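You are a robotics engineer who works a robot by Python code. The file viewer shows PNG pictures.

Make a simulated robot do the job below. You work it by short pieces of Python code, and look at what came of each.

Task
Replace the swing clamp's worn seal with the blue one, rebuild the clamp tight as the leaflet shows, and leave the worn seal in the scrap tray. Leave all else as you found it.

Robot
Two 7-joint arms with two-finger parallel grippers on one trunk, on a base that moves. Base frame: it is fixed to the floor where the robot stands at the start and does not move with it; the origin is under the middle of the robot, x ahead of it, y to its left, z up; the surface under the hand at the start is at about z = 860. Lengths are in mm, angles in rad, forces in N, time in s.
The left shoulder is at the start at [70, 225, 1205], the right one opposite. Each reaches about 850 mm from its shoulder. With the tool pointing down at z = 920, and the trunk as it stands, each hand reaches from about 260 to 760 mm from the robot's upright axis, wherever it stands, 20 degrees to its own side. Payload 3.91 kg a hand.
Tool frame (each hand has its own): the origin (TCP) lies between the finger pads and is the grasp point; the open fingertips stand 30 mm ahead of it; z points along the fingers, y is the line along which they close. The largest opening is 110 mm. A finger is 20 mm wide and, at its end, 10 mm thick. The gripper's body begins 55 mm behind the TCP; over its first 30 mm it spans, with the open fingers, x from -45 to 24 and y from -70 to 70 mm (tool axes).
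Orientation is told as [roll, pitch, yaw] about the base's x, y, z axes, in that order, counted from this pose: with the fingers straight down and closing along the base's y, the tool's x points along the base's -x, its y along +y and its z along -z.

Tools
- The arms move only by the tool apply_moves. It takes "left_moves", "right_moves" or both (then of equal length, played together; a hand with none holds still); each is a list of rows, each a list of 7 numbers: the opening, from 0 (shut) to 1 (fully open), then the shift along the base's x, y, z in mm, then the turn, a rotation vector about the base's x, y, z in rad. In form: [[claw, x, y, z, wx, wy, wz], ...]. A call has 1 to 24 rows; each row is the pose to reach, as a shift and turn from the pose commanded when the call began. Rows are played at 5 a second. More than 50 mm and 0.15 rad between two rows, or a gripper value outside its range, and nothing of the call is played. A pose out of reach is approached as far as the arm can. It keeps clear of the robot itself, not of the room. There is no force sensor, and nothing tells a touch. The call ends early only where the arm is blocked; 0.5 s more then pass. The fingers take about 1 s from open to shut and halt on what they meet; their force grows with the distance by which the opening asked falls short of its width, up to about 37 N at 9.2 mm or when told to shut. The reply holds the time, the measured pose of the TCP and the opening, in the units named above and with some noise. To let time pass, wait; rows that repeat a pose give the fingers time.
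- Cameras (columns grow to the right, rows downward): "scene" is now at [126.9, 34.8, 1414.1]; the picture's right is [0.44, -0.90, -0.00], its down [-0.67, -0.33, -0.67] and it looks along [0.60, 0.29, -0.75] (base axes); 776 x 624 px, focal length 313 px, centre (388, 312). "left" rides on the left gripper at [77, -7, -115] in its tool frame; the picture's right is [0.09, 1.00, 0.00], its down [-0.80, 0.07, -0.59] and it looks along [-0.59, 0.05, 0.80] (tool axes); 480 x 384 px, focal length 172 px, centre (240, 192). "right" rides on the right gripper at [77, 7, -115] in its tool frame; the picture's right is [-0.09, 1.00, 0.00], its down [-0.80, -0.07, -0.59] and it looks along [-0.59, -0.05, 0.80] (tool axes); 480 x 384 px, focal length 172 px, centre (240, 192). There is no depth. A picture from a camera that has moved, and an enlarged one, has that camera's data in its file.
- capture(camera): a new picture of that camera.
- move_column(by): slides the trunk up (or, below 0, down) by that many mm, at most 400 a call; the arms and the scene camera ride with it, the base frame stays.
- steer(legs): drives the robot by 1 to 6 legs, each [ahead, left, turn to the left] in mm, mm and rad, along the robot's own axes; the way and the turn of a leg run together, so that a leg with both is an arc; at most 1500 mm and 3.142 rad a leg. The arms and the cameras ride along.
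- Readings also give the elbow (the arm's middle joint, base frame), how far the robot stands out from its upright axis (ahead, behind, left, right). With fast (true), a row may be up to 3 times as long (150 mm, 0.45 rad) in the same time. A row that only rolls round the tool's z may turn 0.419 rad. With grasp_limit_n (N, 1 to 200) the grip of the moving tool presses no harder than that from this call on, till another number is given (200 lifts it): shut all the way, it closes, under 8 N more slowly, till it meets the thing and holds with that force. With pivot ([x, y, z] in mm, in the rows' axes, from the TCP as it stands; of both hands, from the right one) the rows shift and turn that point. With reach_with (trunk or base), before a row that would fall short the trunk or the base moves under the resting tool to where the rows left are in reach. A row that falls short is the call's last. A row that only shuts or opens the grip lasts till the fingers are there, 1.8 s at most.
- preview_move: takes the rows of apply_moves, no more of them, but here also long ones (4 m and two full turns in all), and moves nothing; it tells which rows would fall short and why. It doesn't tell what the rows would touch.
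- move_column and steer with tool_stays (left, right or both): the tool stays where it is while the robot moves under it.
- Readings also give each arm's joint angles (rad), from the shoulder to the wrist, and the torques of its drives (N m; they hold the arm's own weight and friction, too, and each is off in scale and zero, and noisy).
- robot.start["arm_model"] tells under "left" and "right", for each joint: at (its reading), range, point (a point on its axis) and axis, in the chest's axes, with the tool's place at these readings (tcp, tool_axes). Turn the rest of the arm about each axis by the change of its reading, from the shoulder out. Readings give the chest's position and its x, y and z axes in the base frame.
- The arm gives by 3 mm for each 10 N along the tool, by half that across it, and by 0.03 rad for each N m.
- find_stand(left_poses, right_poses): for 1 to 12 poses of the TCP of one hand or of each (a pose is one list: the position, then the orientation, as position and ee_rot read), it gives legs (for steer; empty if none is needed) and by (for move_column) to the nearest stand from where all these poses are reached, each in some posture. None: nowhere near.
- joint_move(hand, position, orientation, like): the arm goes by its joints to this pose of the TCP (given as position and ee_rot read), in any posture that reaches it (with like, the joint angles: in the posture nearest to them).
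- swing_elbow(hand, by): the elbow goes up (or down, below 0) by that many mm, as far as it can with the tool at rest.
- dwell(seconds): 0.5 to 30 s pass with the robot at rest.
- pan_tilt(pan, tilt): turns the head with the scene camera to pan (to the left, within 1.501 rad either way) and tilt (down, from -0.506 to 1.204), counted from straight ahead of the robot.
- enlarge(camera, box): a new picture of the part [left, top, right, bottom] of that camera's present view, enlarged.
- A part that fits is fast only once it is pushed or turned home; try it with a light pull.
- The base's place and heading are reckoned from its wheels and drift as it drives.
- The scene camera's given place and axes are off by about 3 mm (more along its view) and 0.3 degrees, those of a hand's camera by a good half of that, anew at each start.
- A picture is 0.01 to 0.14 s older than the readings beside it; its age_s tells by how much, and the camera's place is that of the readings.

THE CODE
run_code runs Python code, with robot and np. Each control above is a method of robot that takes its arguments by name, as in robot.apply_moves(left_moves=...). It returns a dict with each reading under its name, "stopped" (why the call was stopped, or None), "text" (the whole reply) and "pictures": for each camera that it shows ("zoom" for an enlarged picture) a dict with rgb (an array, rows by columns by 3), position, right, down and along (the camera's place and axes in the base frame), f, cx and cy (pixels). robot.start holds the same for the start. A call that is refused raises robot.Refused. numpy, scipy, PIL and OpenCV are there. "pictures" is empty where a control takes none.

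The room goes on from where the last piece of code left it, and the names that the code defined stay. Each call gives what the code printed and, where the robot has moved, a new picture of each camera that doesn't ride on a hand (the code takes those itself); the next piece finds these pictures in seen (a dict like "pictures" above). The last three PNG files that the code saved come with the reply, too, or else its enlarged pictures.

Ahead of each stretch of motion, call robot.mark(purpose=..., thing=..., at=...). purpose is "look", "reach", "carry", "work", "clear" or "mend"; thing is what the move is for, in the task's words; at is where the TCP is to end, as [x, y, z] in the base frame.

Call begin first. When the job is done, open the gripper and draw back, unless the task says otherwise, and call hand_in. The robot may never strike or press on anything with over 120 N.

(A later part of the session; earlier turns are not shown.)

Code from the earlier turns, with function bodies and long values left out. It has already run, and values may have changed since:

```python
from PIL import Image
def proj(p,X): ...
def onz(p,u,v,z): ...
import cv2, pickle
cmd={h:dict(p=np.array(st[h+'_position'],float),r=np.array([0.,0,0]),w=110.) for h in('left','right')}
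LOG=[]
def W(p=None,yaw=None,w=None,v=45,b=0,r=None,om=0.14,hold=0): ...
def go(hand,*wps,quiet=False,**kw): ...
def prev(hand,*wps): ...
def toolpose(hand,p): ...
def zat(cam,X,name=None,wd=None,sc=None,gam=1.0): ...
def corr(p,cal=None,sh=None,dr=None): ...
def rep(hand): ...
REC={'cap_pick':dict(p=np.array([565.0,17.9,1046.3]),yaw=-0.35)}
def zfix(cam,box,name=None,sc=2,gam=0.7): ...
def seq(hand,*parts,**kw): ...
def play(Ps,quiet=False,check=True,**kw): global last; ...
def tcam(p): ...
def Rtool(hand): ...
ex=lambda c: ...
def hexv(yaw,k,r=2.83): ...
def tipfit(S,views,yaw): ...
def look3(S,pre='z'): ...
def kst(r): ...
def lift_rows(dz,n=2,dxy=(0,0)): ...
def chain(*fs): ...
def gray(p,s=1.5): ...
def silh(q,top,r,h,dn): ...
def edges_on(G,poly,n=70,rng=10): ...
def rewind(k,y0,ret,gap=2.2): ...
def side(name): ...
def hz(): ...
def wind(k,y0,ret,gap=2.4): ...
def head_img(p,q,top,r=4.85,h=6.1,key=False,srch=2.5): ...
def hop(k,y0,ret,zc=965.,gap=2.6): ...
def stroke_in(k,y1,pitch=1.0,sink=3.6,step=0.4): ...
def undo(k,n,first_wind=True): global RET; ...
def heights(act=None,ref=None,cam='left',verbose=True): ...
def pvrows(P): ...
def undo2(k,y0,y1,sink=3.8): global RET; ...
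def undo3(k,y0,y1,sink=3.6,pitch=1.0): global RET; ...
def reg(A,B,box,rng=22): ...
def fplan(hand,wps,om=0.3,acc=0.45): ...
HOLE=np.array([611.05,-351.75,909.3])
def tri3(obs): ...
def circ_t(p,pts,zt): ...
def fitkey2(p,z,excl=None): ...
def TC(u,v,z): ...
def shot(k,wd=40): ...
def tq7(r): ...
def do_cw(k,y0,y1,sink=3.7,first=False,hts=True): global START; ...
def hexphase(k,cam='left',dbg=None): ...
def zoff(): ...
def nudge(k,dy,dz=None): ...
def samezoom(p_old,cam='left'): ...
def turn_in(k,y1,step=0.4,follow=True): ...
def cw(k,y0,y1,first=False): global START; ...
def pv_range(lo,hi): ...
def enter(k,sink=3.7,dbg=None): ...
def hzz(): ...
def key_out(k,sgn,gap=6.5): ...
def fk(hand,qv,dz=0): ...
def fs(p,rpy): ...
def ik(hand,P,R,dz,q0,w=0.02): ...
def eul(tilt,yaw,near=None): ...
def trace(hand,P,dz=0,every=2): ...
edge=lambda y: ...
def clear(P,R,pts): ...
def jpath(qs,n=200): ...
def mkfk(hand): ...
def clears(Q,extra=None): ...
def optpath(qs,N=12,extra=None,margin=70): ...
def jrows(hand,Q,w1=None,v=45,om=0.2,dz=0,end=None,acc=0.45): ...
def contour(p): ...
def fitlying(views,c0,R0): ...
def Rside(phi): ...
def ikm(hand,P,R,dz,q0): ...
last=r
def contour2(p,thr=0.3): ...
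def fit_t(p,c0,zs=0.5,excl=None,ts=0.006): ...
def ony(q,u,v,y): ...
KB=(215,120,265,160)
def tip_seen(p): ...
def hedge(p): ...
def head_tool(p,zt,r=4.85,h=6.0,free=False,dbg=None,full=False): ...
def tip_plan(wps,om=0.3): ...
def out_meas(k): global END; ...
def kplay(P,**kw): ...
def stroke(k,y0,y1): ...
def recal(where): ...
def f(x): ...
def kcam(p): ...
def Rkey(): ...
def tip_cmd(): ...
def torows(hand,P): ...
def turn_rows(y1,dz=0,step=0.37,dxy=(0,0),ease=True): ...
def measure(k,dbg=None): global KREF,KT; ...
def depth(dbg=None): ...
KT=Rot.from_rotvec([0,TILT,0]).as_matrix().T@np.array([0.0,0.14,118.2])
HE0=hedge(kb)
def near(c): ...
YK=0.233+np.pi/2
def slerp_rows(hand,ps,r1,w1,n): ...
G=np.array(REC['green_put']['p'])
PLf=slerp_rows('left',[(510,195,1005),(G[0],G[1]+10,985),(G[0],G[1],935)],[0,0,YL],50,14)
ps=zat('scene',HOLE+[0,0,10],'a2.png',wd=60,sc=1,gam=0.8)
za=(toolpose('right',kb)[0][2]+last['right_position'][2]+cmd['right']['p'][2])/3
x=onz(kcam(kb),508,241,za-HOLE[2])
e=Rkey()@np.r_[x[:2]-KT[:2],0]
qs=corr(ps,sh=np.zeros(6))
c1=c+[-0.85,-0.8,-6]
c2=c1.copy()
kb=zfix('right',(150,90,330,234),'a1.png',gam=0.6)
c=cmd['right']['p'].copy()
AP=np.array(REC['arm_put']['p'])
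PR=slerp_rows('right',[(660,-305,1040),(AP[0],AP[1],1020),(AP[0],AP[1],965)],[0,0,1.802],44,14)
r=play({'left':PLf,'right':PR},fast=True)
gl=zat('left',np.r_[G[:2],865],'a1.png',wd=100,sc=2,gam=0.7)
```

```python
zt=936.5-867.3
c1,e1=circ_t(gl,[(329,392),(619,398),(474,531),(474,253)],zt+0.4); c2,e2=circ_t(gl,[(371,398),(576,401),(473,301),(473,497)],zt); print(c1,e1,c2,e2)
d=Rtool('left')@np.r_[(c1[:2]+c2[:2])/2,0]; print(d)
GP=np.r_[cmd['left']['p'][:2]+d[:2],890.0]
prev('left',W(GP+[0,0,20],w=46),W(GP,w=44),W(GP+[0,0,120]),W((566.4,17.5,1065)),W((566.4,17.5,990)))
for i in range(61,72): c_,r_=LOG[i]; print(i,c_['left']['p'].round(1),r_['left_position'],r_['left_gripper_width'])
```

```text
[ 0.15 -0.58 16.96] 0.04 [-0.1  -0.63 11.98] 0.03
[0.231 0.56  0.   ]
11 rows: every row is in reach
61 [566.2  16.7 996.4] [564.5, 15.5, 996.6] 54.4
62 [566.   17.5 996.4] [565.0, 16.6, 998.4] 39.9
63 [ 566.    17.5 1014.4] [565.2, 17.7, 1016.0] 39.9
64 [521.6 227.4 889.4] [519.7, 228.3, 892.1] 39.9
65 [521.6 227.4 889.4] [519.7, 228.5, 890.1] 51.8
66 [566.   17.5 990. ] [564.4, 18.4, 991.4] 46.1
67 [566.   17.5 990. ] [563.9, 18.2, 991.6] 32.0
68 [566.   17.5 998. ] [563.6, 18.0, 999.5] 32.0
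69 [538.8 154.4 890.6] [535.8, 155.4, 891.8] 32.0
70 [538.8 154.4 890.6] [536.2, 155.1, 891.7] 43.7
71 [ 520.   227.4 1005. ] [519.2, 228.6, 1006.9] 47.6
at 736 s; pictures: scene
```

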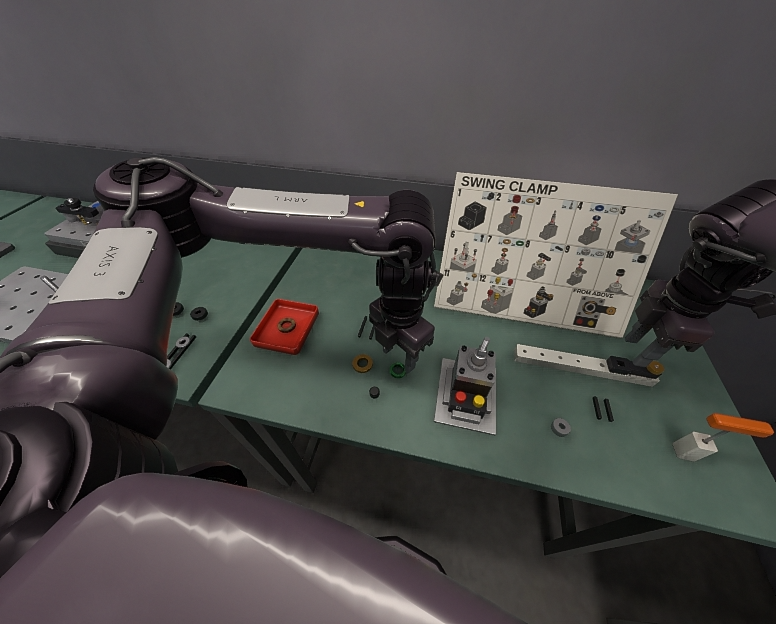

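```python
r=seq('left',[W(GP+[0,0,14],w=46,v=25),W(GP,w=44,v=10)],('g',0))
if abs(r['left_gripper_width']-32)>1.5: raise RuntimeError('grip')
robot.mark(purpose='carry',thing='green ring',at=[566.4,17.0,990.])
r=go('left',W(GP+[0,0,30],v=20),W((GP[0]+4,GP[1]-15,1075),b=70),W((566.4,17.0,1080),b=14),W((566.4,17.0,1062),v=15)); rep('left')
g1=zfix('left',(190,110,290,190),'a1.png',gam=0.6)
s1=zat('scene',(565,17,1010),'a2.png',wd=80,gam=0.6)
```

```text
left t 738.6 p [536.9, 155.0, 891.4] d [-2.2  0.   1.4] rot [-0.001, -0.005, 2.788] w 31.8 
   q [1.73, 0.71, -1.948, 1.897, -1.279, 0.026, -0.756] tq [13.69, 0.17, 6.68, -0.87, -0.13, -0.21, -0.05]
left t 741.1 p [563.3, 18.3, 1063.5] d [-3.1  1.3  1.5] rot [-0.003, -0.006, 2.788] w 31.8 
   q [2.222, 0.229, -2.012, 1.684, -1.229, 0.595, -0.508] tq [15.09, 2.58, 6.3, -5.0, 0.16, -0.13, 0.0]
left cam-TCP [ 563.64   17.04 1062.62] minus cmd [-2.76  0.04  0.62] rp [-2.5 -7. ] dyaw -3.4
at 741 s; pictures: scene, a1.png, a2.png
```

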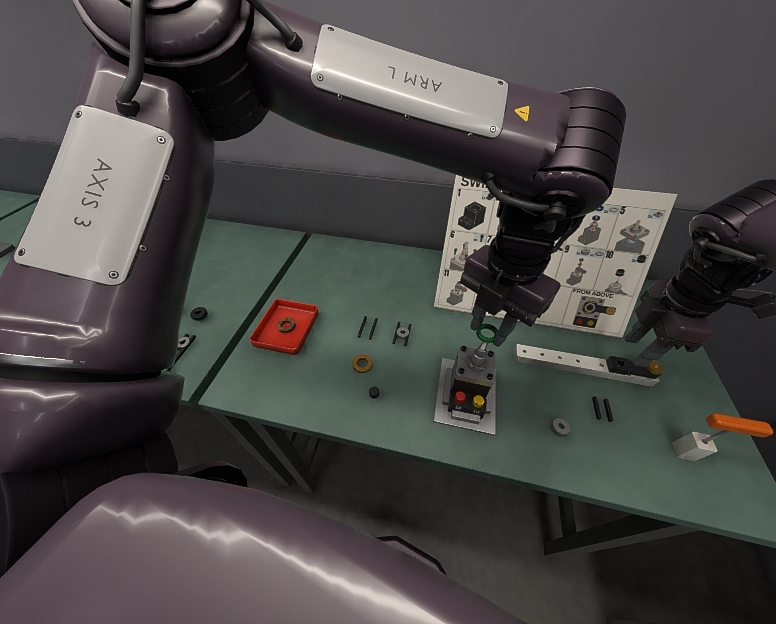

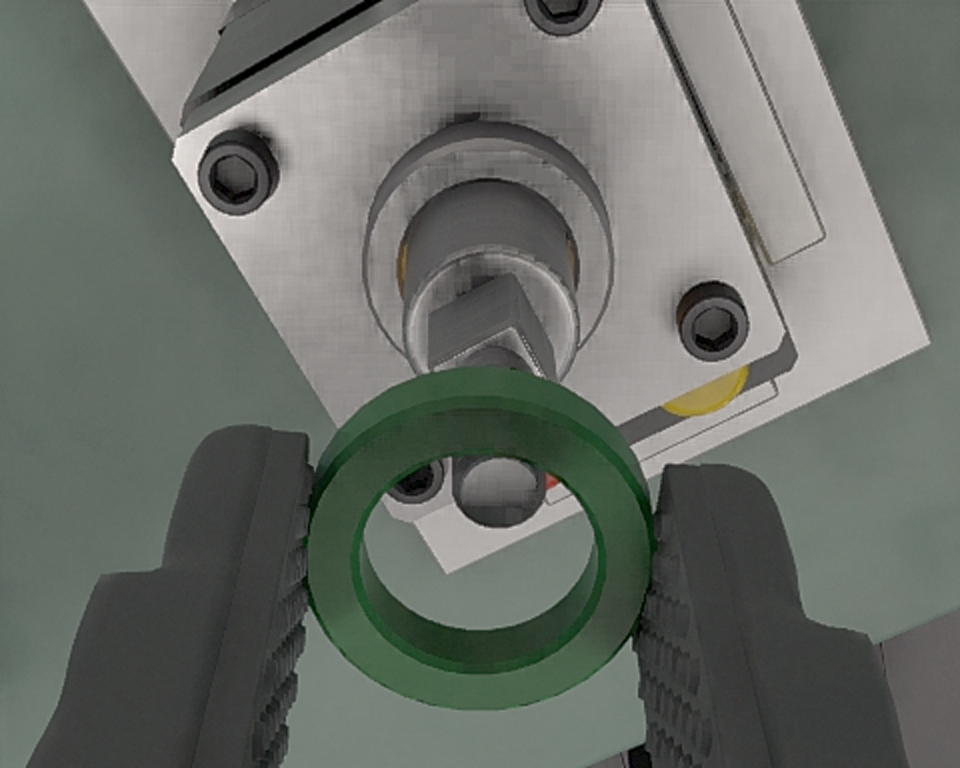

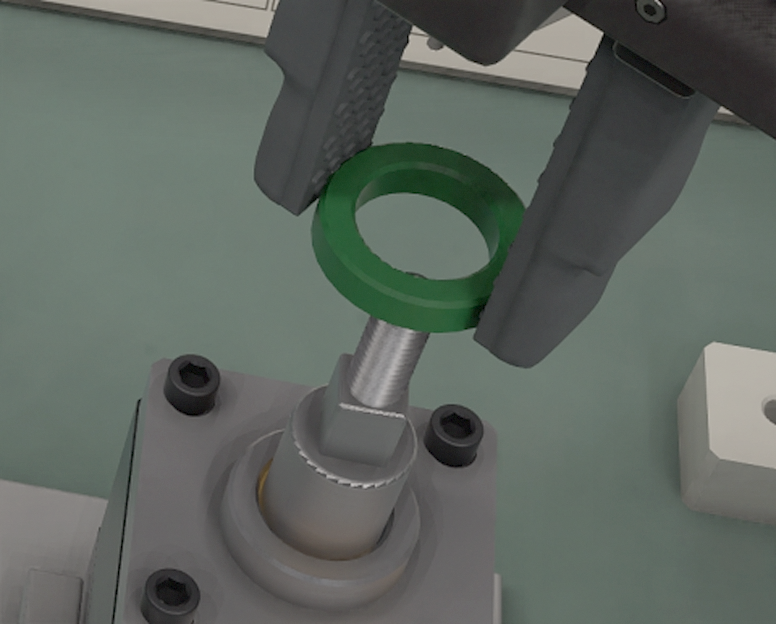

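```python
za=1063.0
RG_=circ_t(g1,[(351,555),(607,565),(478,674),(480,450)],23.8); print('ring inner',RG_)
print('ring outer',circ_t(g1,[(307,555),(652,565),(477,710),(483,395)],24.3))
print('stud top',circ_t(g1,[(453,488),(546,490),(499,528)],za-1021))
print('shoulder',circ_t(g1,[(403,335),(579,338),(491,251),(430,274),(555,277)],za-979.9))
print('boss',circ_t(g1,[(363,265),(614,268),(388,338),(590,338)],za-958.8))
```

```text
ring inner (array([-0.34,  0.05, 12.07]), np.float64(0.06))
ring outer (array([-0.13,  0.11, 16.62]), np.float64(0.25))
stud top (array([-0.75,  2.24,  4.85]), np.float64(0.0))
shoulder (array([-1.08,  1.58, 10.91]), np.float64(0.05))
boss (array([ 0.1 ,  1.3 , 16.77]), np.float64(0.05))
at 741 s; pictures: none, as the robot has not moved
```

```python
Pt,Rt=toolpose('left',g1); ring=np.array([-0.3,0.07,31.0]); SH=Pt+Rt@[-1.08,1.58,83.1]; d=SH-(Pt+Rt@ring); print(SH,d)
c=cmd['left']['p']; H=np.r_[c[:2]+d[:2],1015.0]
r=go('left',W(H+[0,0,38],v=12),W(H,v=18)); rep('left')
g2=zfix('left',(190,130,290,210),'a1.png',gam=0.6)
s2=zat('scene',(565,17,985),'a2.png',wd=60,gam=0.6)
```

```text
[561.61   16.324 979.527] [ -1.55   -0.898 -52.097]
left t 742.8 p [561.2, 18.2, 1016.3] d [-3.6  2.1  1.3] rot [-0.003, -0.006, 2.788] w 31.8 
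   q [2.133, 0.23, -2.04, 1.712, -1.173, 0.494, -0.475] tq [15.9, 2.54, 6.55, -4.37, 0.04, -0.03, -0.02]
left cam-TCP [ 562.51   17.26 1014.95] minus cmd [-2.34  1.16 -0.05] rp [-3.8 -6.2] dyaw -5.0
at 743 s; pictures: scene, a1.png, a2.png
```

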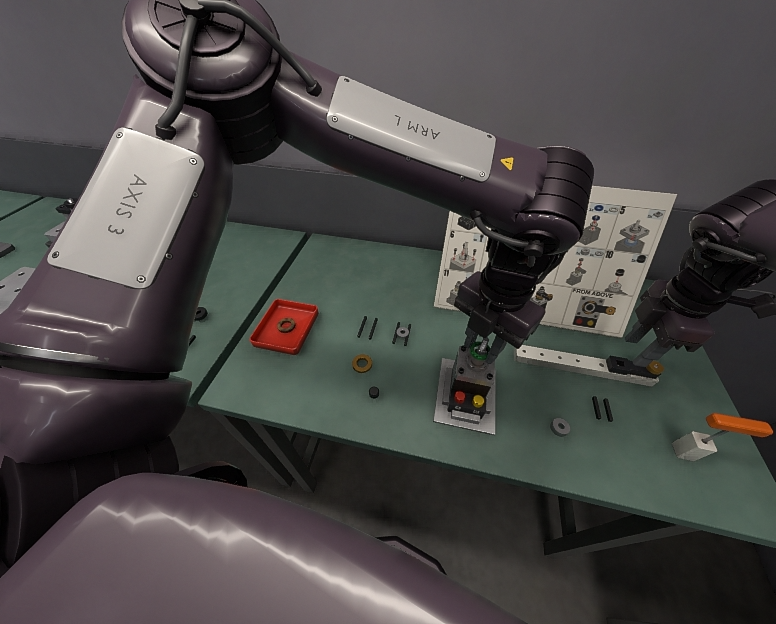

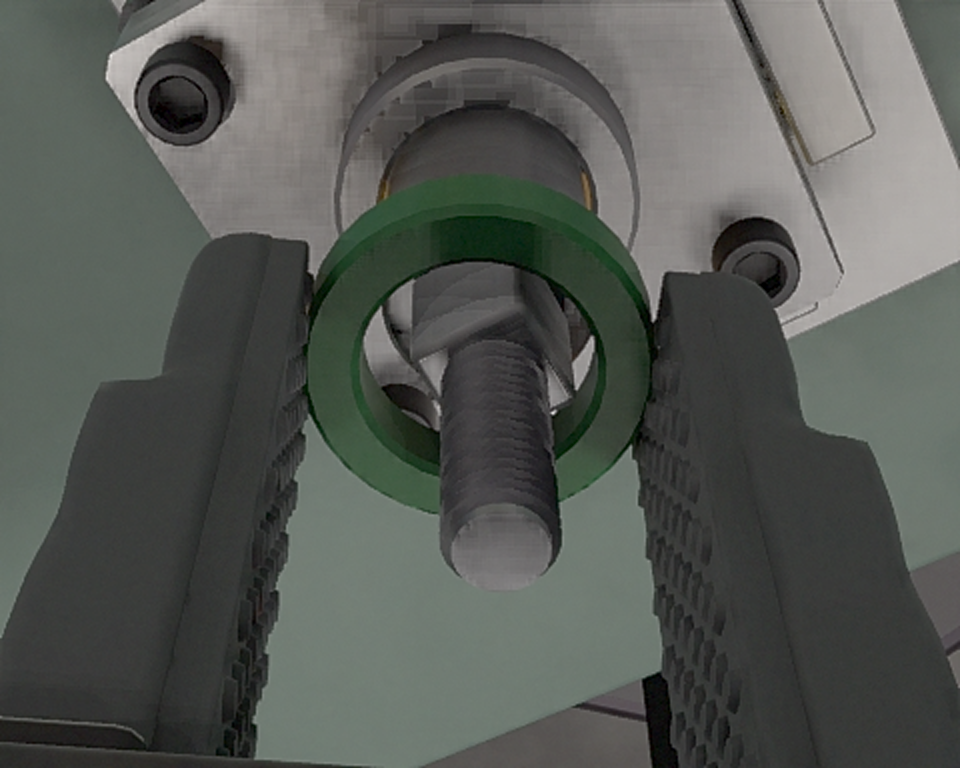

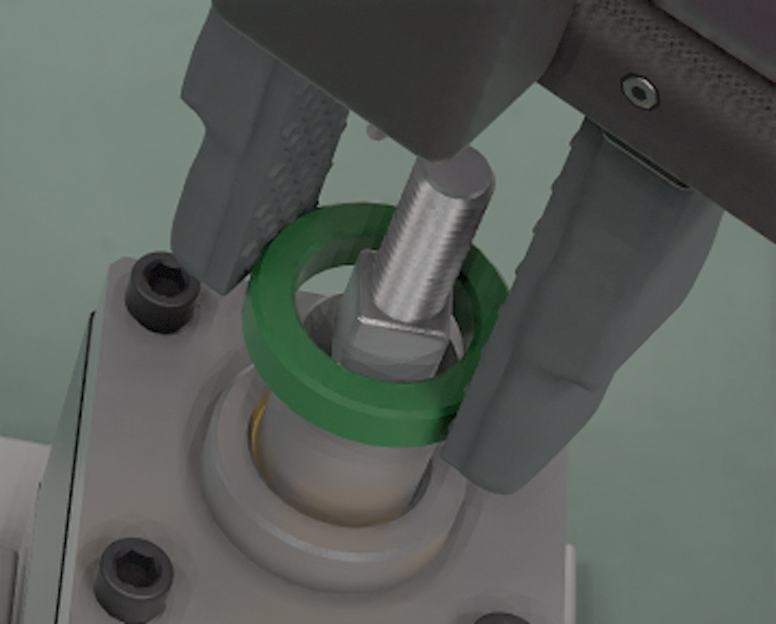

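```python
za=1015.6
print('ring inner',circ_t(g2,[(351,363),(607,373),(480,258),(400,462)],23.8))
print('stud top',circ_t(g2,[(440,543),(561,545),(502,590)],za-1021))
print('shoulder',circ_t(g2,[(383,312),(392,342),(411,368),(589,338),(572,366)],za-979.9))
print('boss',circ_t(g2,[(334,200),(639,205),(487,56),(380,97),(590,95)],za-958.8))
q=tcam(g2); im=np.clip(g2['rgb']*1.3,0,255).astype(np.uint8)
a_=np.linspace(0,2*np.pi,60)
for u,v in proj(q,np.c_[-0.7+10.9*np.cos(a_),1.0+10.9*np.sin(a_),0*a_+za-979.9]): cv2.circle(im,(int(u),int(v)),1,(255,0,0),-1)
Image.fromarray(im[180:480,330:650]).resize((960,900),Image.BICUBIC).save('a1.png')
```

```text
ring inner (array([-0.55,  0.05, 12.19]), np.float64(0.06))
stud top (array([0.98, 1.69, 4.86]), np.float64(0.0))
shoulder (array([ 0.93,  1.05, 10.72]), np.float64(0.08))
boss (array([ 2.17,  0.63, 16.74]), np.float64(0.05))
at 743 s; pictures: a1.png
```

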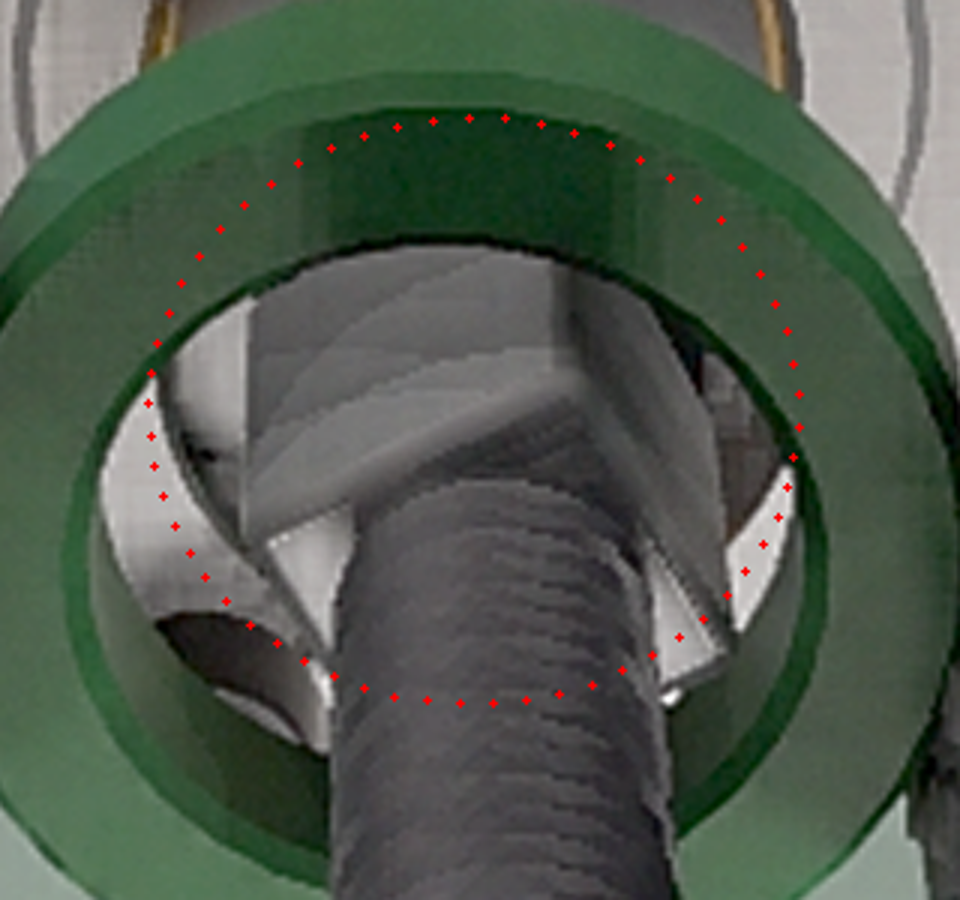

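```python
d=Rtool('left')@np.array([1.3,0.95,0]); c=cmd['left']['p']; H=c+[d[0],d[1],-2.0]
r=go('left',W(H,v=1.6),W(H+[0,0,-8],v=4),W(np.r_[H[:2],990.0],v=7)); rep('left')
g3=zfix('left',(190,130,290,210),'a1.png',gam=0.6)
s3=zat('scene',(565,17,975),'a2.png',wd=60,gam=0.6)
```

```text
left t 744.5 p [563.9, 15.3, 990.8] d [-1.8  0.5  0.8] rot [-0.003, -0.008, 2.788] w 31.8 
   q [2.094, 0.211, -2.073, 1.705, -1.129, 0.456, -0.459] tq [15.68, 2.12, 6.98, -4.33, 0.21, -0.04, 0.03]
left cam-TCP [562.01  16.34 990.25] minus cmd [-3.74  1.58  0.25] rp [-4.  -8.7] dyaw -3.0
at 745 s; pictures: scene, a1.png, a2.png
```

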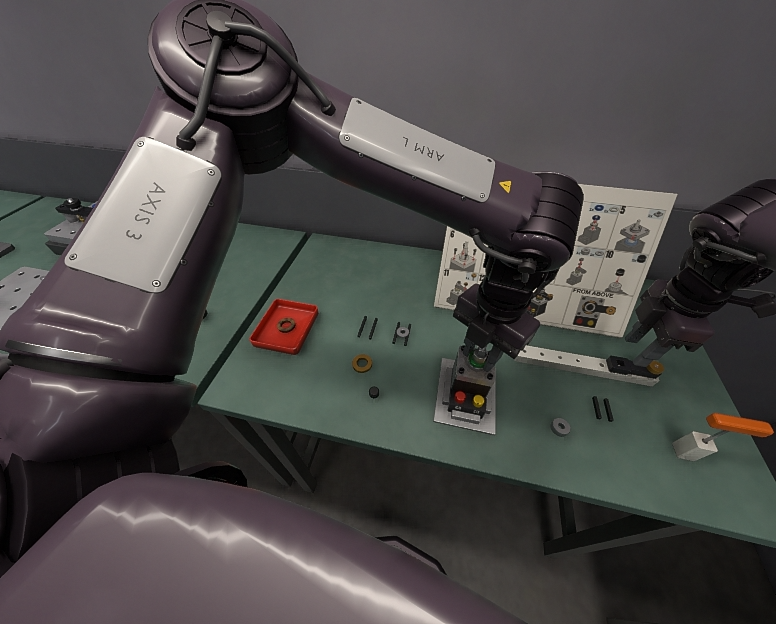

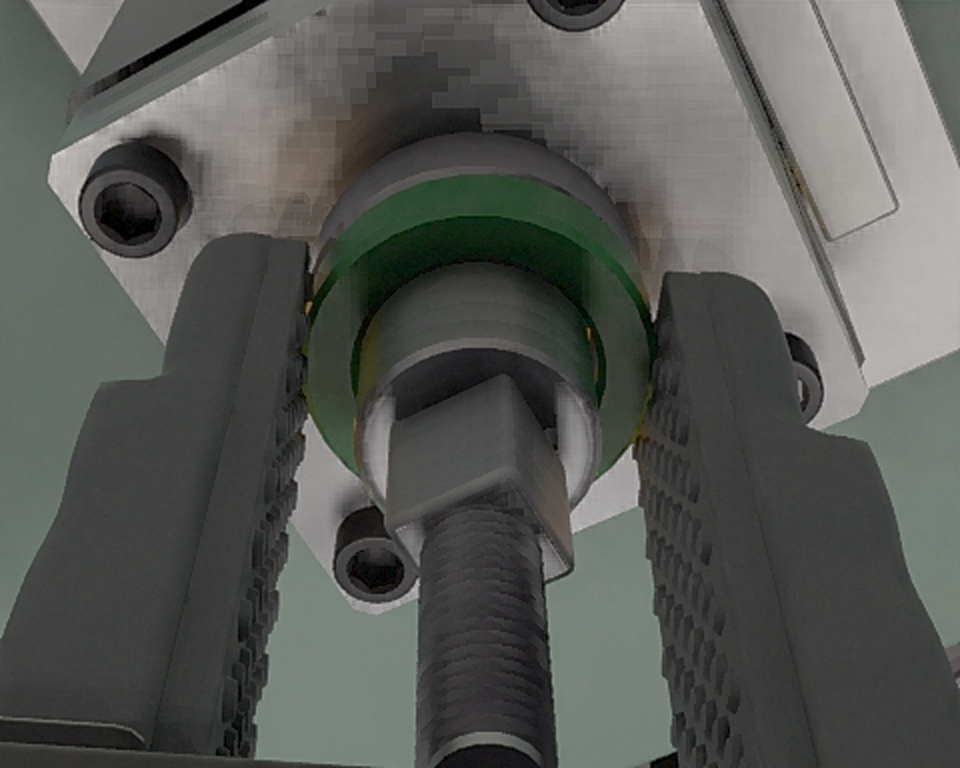

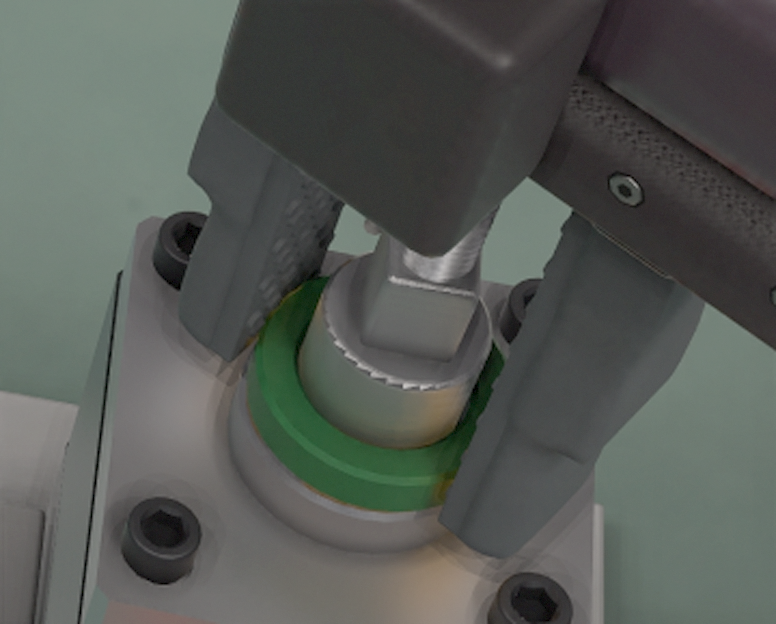

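```python
REC['green_set']=cmd['left']['p'].copy(); c=cmd['left']['p'].copy(); B=np.array(REC['brass_put']['p'])
robot.mark(purpose='clear',thing='green ring',at=[float(c[0]),float(c[1]),1065.])
r=seq('left',('g',45),quiet=True)
robot.mark(purpose='reach',thing='brass ring',at=[float(x) for x in B])
r=go('left',W(c+[0,0,92],w=50,b=22),W((B[0]+3,B[1]-20,1060),w=54,b=60),W((B[0],B[1],935),w=56)); rep('left')
bl=zat('left',np.r_[B[:2],865],'a1.png',wd=100,sc=2,gam=0.7)
s3=zat('scene',(565,17,975),'a2.png',wd=60,gam=0.6)
```

```text
left t 748.9 p [518.6, 229.0, 935.9] d [-3.   1.6  0.9] rot [-0.002, -0.003, 2.794] w 55.9 
   q [2.112, 0.876, -2.281, 2.049, -1.175, 0.169, -0.834] tq [12.32, -3.18, 7.11, -2.2, 0.04, -0.02, 0.07]
left cam-TCP [518.53 227.58 935.69] minus cmd [-3.11  0.17  0.69] rp [-2.9 -2.7] dyaw 1.0
at 749 s; pictures: scene, a1.png, a2.png
```

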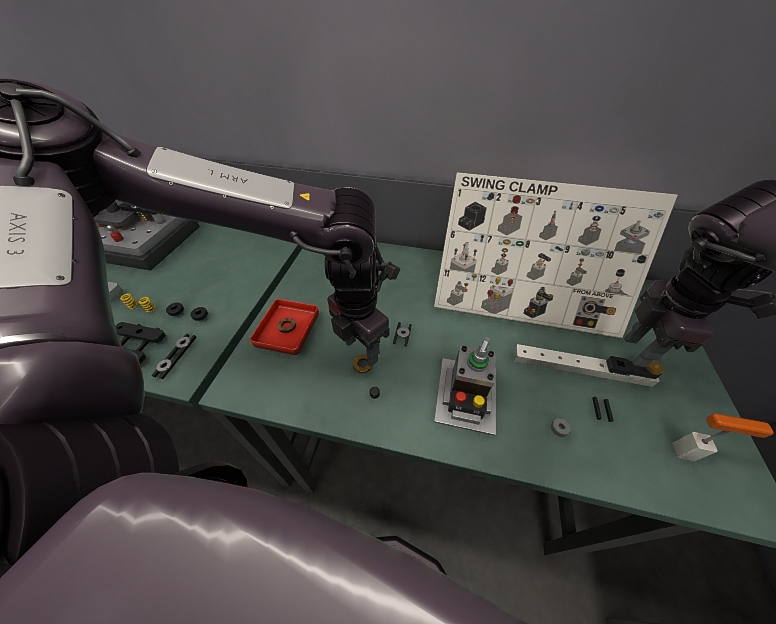

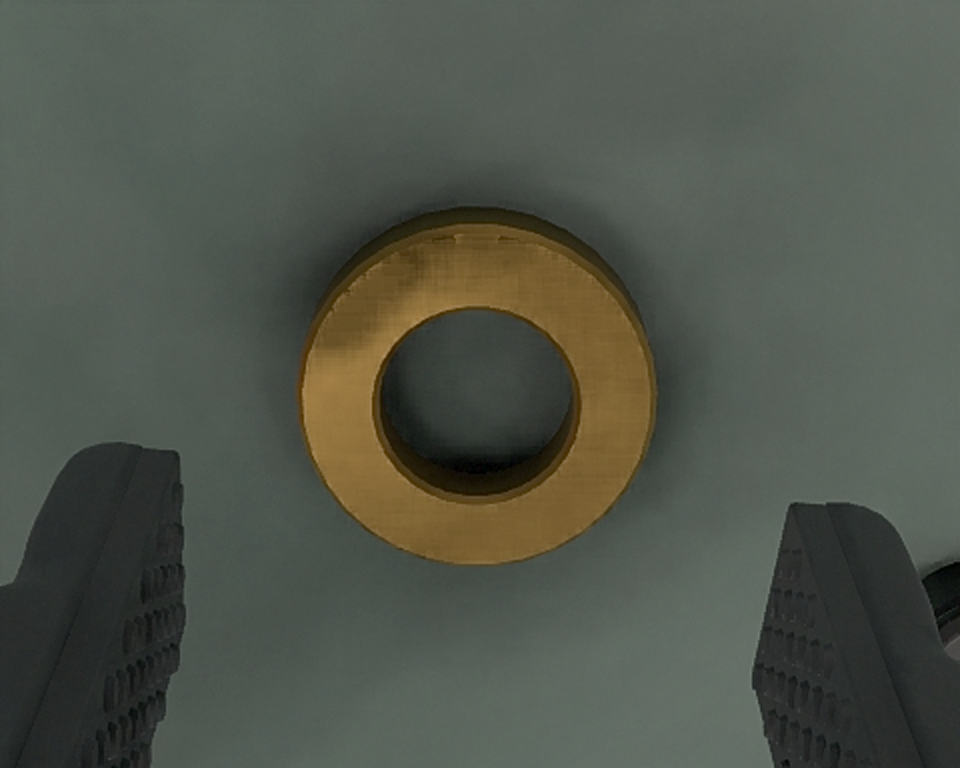

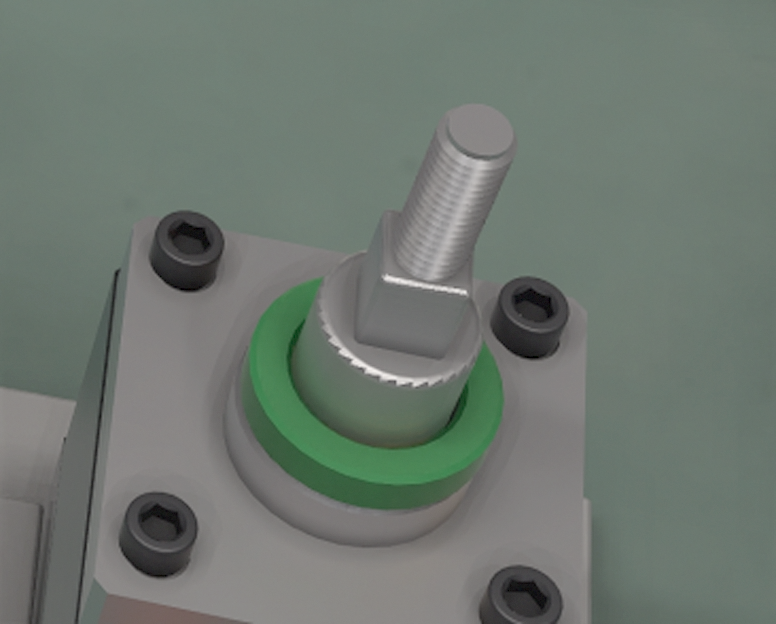

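```python
zt=935.8-867.4
c2,e2=circ_t(bl,[(373,403),(581,406),(476,306),(476,504)],zt); c1,e1=circ_t(bl,[(299,397),(658,400),(476,566),(478,223)],zt+0.5); print(c1,e1,c2,e2)
d=Rtool('left')@np.r_[(c1[:2]+c2[:2])/2,0]; GP=np.r_[cmd['left']['p'][:2]+d[:2],889.8]; print(GP)
r=seq('left',[W(GP+[0,0,14],w=54,v=25),W(GP,w=52,v=10)],('g',0))
if abs(r['left_gripper_width']-40)>1.5: raise RuntimeError('grip')
S_=REC['green_set'][:2]
robot.mark(purpose='carry',thing='brass ring',at=[float(S_[0]),float(S_[1]),997.])
r=go('left',W(GP+[0,0,30],v=20),W((GP[0]+6,GP[1]-25,1075),b=80),W(np.r_[S_,1080],b=14),W(np.r_[S_,1060],v=15)); rep('left')
g1=zfix('left',(190,110,290,190),'a1.png',gam=0.6)
s1=zat('scene',(565,17,1010),'a2.png',wd=80,gam=0.6)
```

```text
[-0.29 -0.02 20.94] 0.03 [-0.47 -0.18 12.12] 0.01
[521.315 227.636 889.8  ]
left t 750.6 p [519.1, 228.0, 891.8] d [-2.2  0.4  2. ] rot [-0.005, -0.006, 2.792] w 39.7 
   q [1.934, 0.888, -2.224, 2.004, -1.152, 0.051, -0.867] tq [13.45, -1.94, 7.05, -1.71, 0.04, -0.07, 0.03]
left t 754.1 p [563.3, 16.2, 1061.0] d [-2.4  1.4  1. ] rot [-0.003, -0.004, 2.794] w 39.7 
   q [2.224, 0.229, -2.014, 1.693, -1.22, 0.59, -0.494] tq [15.54, 2.3, 6.41, -5.26, 0.02, -0.02, -0.04]
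left cam-TCP [ 563.71   15.91 1060.86] minus cmd [-2.04  1.15  0.86] rp [-3.5 -1.1] dyaw 2.0
at 754 s; pictures: scene, a1.png, a2.png
```

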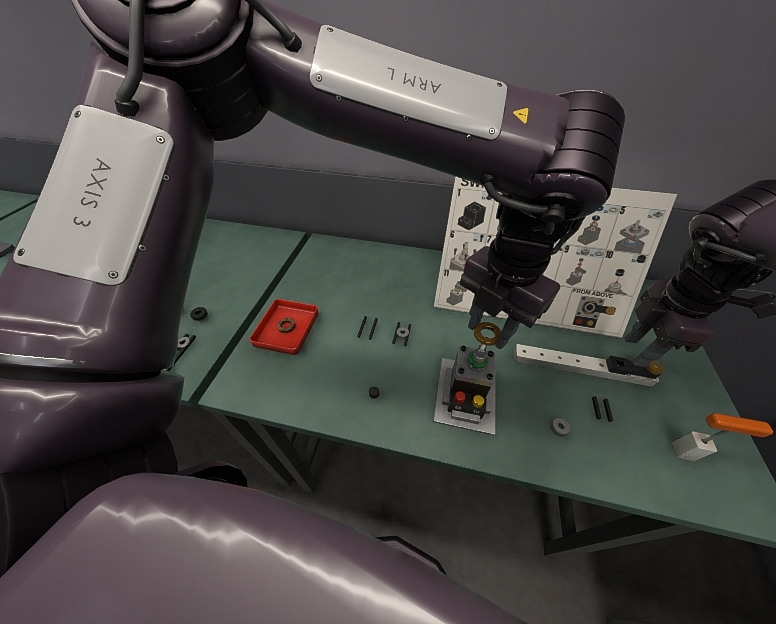

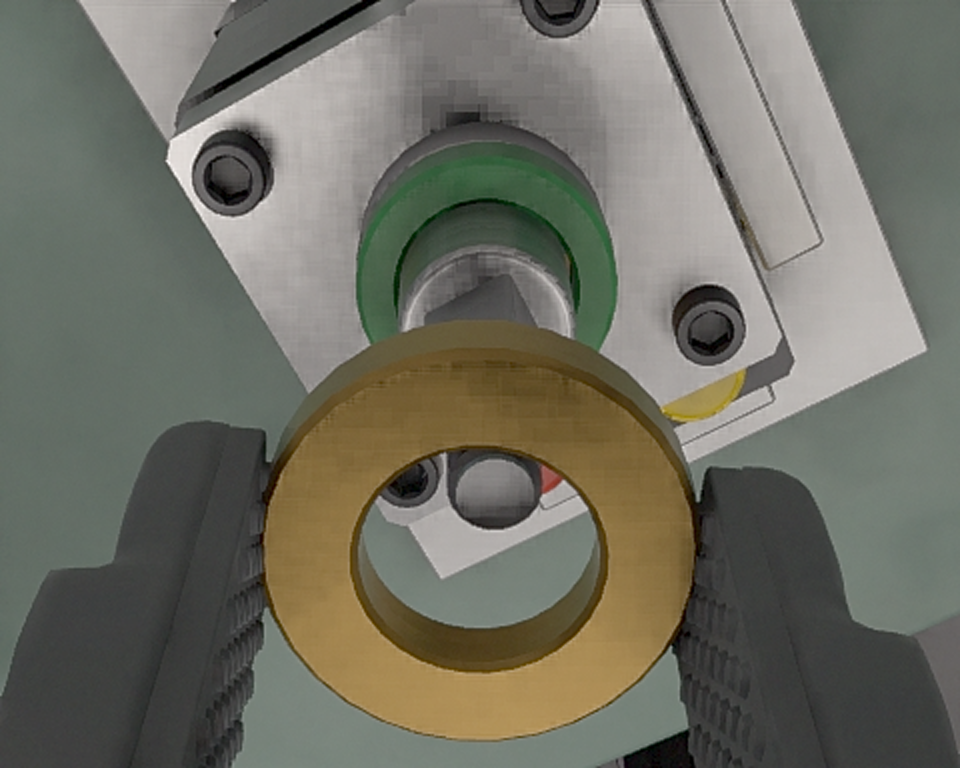

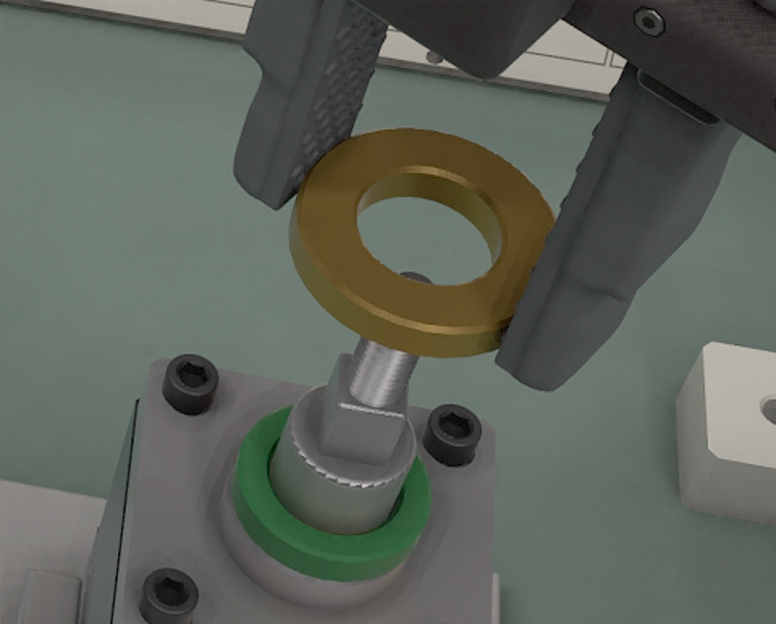

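```python
za=1060.9
print('ring inner',circ_t(g1,[(350,555),(608,562),(478,672),(480,445)],23.9))
print('stud top',circ_t(g1,[(447,489),(541,491),(494,529)],za-1021))
print('shoulder',circ_t(g1,[(399,330),(574,333),(486,249),(425,273),(550,275)],za-979.9))
H=np.r_[S_+[0,-0.4],1015.0]
r=go('left',W(H+[0,0,36],v=12),W(H,v=18)); rep('left')
g2=zfix('left',(190,130,290,210),'a1.png',gam=0.6)
s2=zat('scene',(565,17,985),'a2.png',wd=60,gam=0.6)
```

```text
ring inner (array([-0.03,  0.03, 12.18]), np.float64(0.03))
stud top (array([0.18, 1.56, 4.84]), np.float64(0.0))
shoulder (array([-0.02,  0.92, 10.72]), np.float64(0.02))
left t 755.2 p [563.2, 15.3, 1015.7] d [-2.5  0.9  0.7] rot [-0.003, -0.004, 2.794] w 39.7 
   q [2.133, 0.222, -2.042, 1.709, -1.168, 0.492, -0.463] tq [15.83, 2.07, 6.88, -4.8, 0.06, -0.08, 0.01]
left cam-TCP [ 563.85   15.78 1015.73] minus cmd [-1.9   1.42  0.73] rp [-4.7 -2. ] dyaw 1.9
at 755 s; pictures: scene, a1.png, a2.png
```

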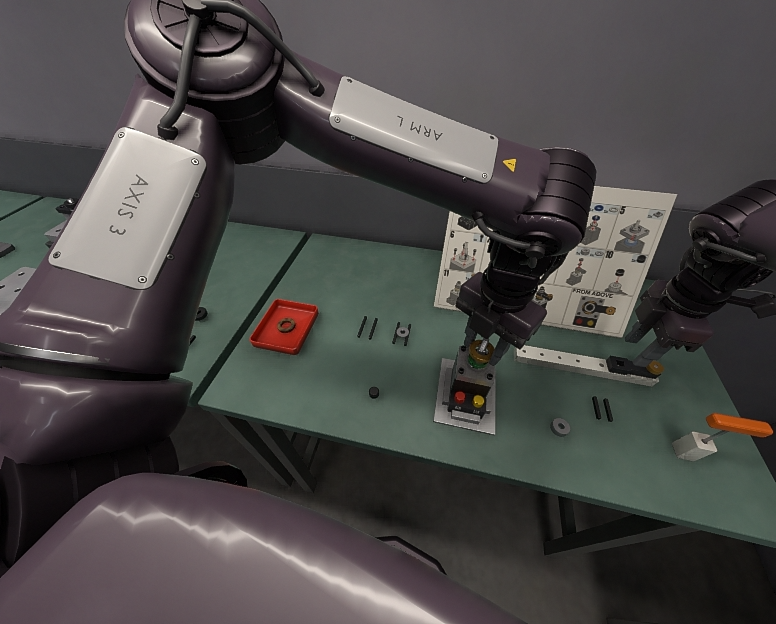

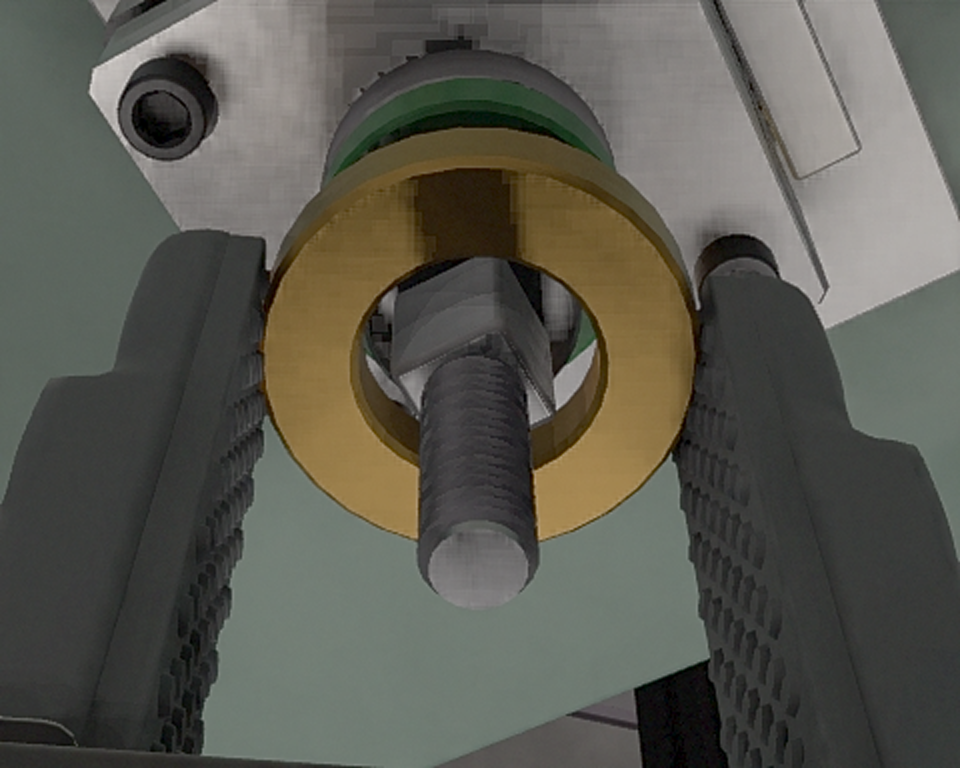

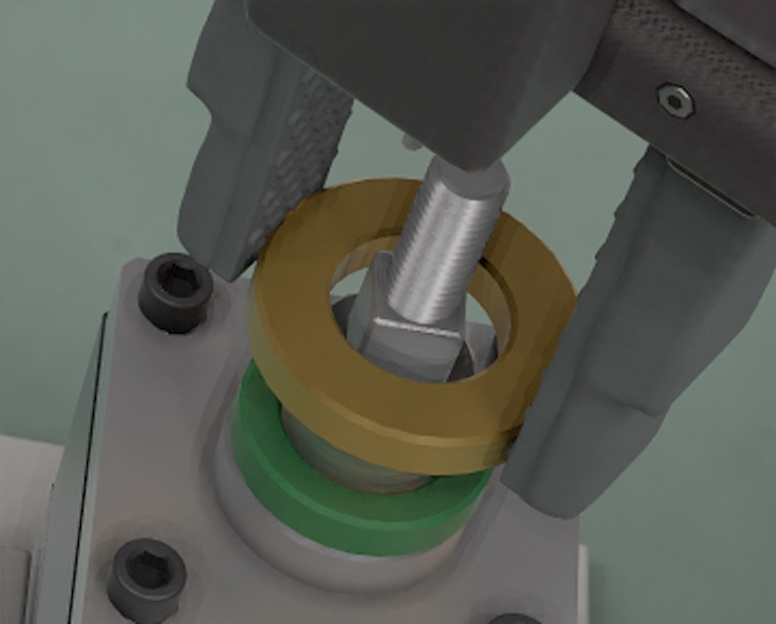

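```python
za=1015.7
st=circ_t(g2,[(417,560),(540,562),(479,609)],za-1021)[0]; rg=circ_t(g2,[(350,363),(608,370),(480,254),(400,460)],23.9)[0]; print(st,rg)
dt=st[:2]-[0.1,0.65]-rg[:2]; d=Rtool('left')@np.r_[0.85*dt,0]; print(dt,d)
c=cmd['left']['p']; H=c+[d[0],d[1],-2.0]
r=go('left',W(H,v=2.2),W(H+[0,0,-7],v=4),W(np.r_[H[:2],997.6],v=6)); rep('left')
g3=zfix('left',(190,130,290,210),'a1.png',gam=0.6)
s3=zat('scene',(565,17,975),'a2.png',wd=60,gam=0.6)
```

```text
[-1.09  0.1   4.98] [-0.29  0.03 12.27]
[-0.9  -0.58] [-0.55   0.725  0.   ]
left t 756.5 p [563.5, 16.2, 998.3] d [-1.7  1.1  0.7] rot [-0.003, -0.006, 2.794] w 39.7 
   q [2.098, 0.22, -2.058, 1.712, -1.147, 0.456, -0.457] tq [16.22, 1.96, 7.07, -4.09, 0.07, -0.13, 0.06]
left cam-TCP [562.97  15.96 997.12] minus cmd [-2.22  0.87 -0.48] rp [-3.6 -3.2] dyaw 2.4
at 757 s; pictures: scene, a1.png, a2.png
```

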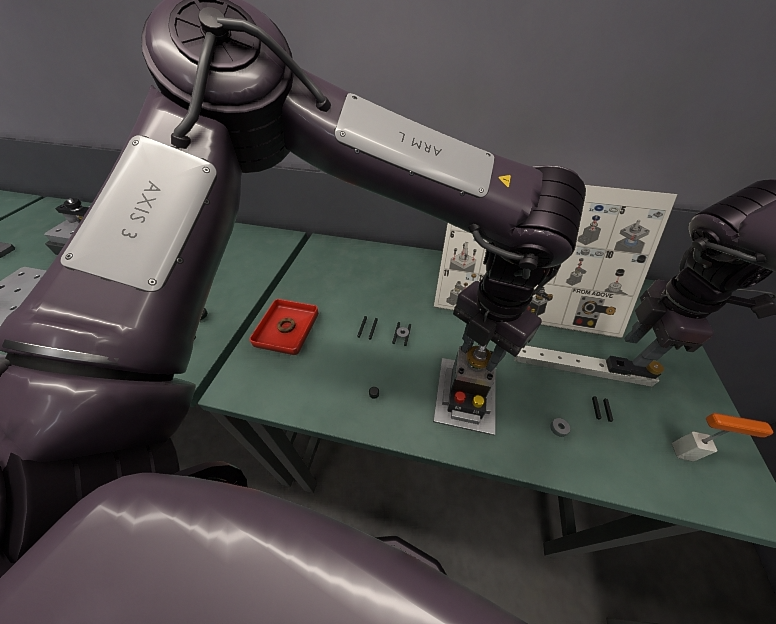

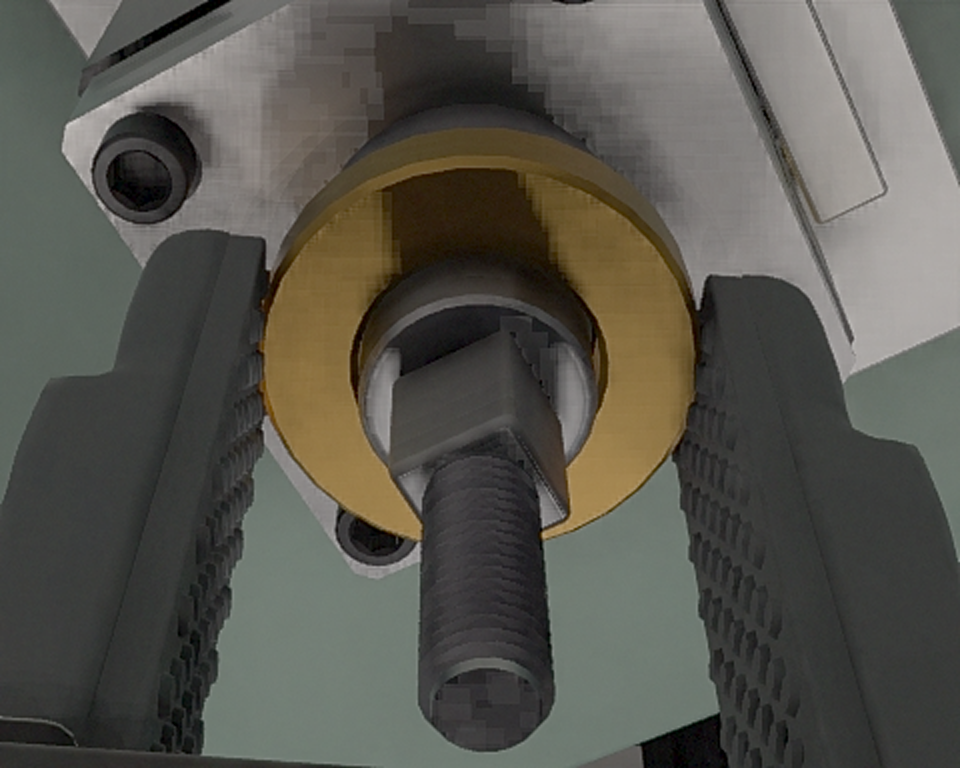

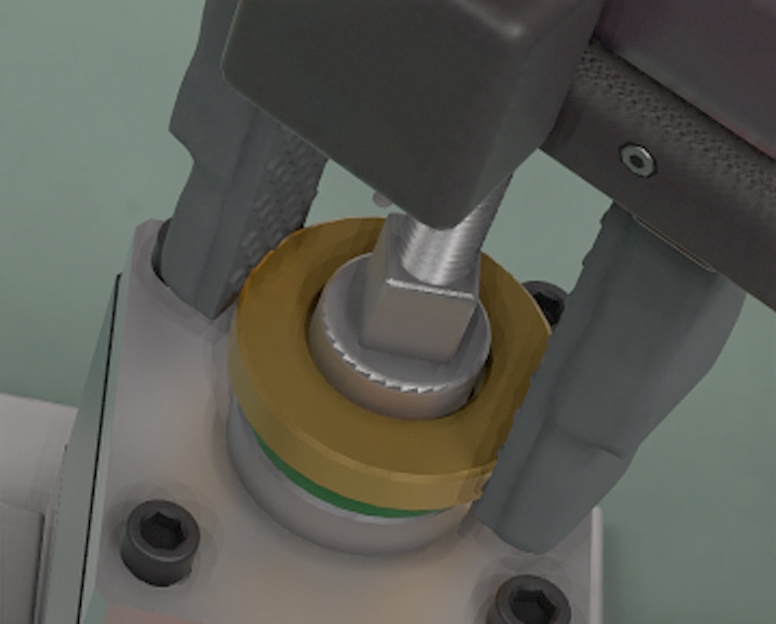

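```python
REC['brass_set']=cmd['left']['p'].copy(); c=cmd['left']['p'].copy()
robot.mark(purpose='clear',thing='brass ring',at=[float(c[0]),float(c[1]),1070.])
r=seq('left',('g',52),quiet=True)
ar=zat('right',np.r_[AP[:2]+[1,-3],895],'a1.png',wd=70,sc=2,gam=0.6)
ar2=zat('right',np.r_[AP[:2]+[5,-22],895],'a2.png',wd=150,sc=2,gam=0.6)
for i in range(52,61): c_,r_=LOG[i]; print(i,c_['right']['p'].round(1),c_['right']['r'].round(3),r_['right_position'],r_['right_ee_rot'],r_['right_gripper_width'])
print(toolpose('right',ar)[0],last['right_position'])
```

```text
52 [ 613.1 -198.2 1085. ] [0.   0.   3.35] [613.3, -197.6, 1084.5] [-0.001, -0.004, -2.933] 50.2
53 [ 566.5    8.  1038.7] [ 0.    -0.066  1.851] [565.7, 8.5, 1038.4] [-0.003, -0.064, 1.853] 48.0
54 [ 567.2   10.  1012.8] [ 0.    -0.066  1.851] [567.0, 9.2, 1012.9] [0.003, -0.073, 1.854] 44.3
55 [ 567.2   10.  1012.8] [ 0.    -0.066  1.851] [567.0, 8.9, 1013.1] [0.004, -0.069, 1.853] 29.6
56 [ 566.4   12.7 1033.1] [0.    0.    1.836] [565.5, 13.2, 1033.0] [0.004, -0.004, 1.843] 29.6
57 [ 728.5 -242.   928.7] [0.    0.    1.802] [728.8, -240.5, 928.8] [-0.001, 0.002, 1.81] 29.6
58 [ 728.3 -243.1  911.1] [0.    0.    1.802] [728.3, -242.0, 911.4] [0.002, 0.007, 1.81] 29.6
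59 [ 728.3 -243.1  911.1] [0.    0.    1.802] [728.2, -241.8, 911.9] [0.003, 0.0, 1.801] 44.4
60 [ 611.1 -351.9 1042. ] [0.    0.    1.802] [612.7, -351.5, 1042.9] [0.002, -0.005, 1.804] 36.7
[ 729.277 -242.867  964.385] [728.1, -242.3, 964.7]
at 758 s; pictures: scene, a1.png, a2.png
```

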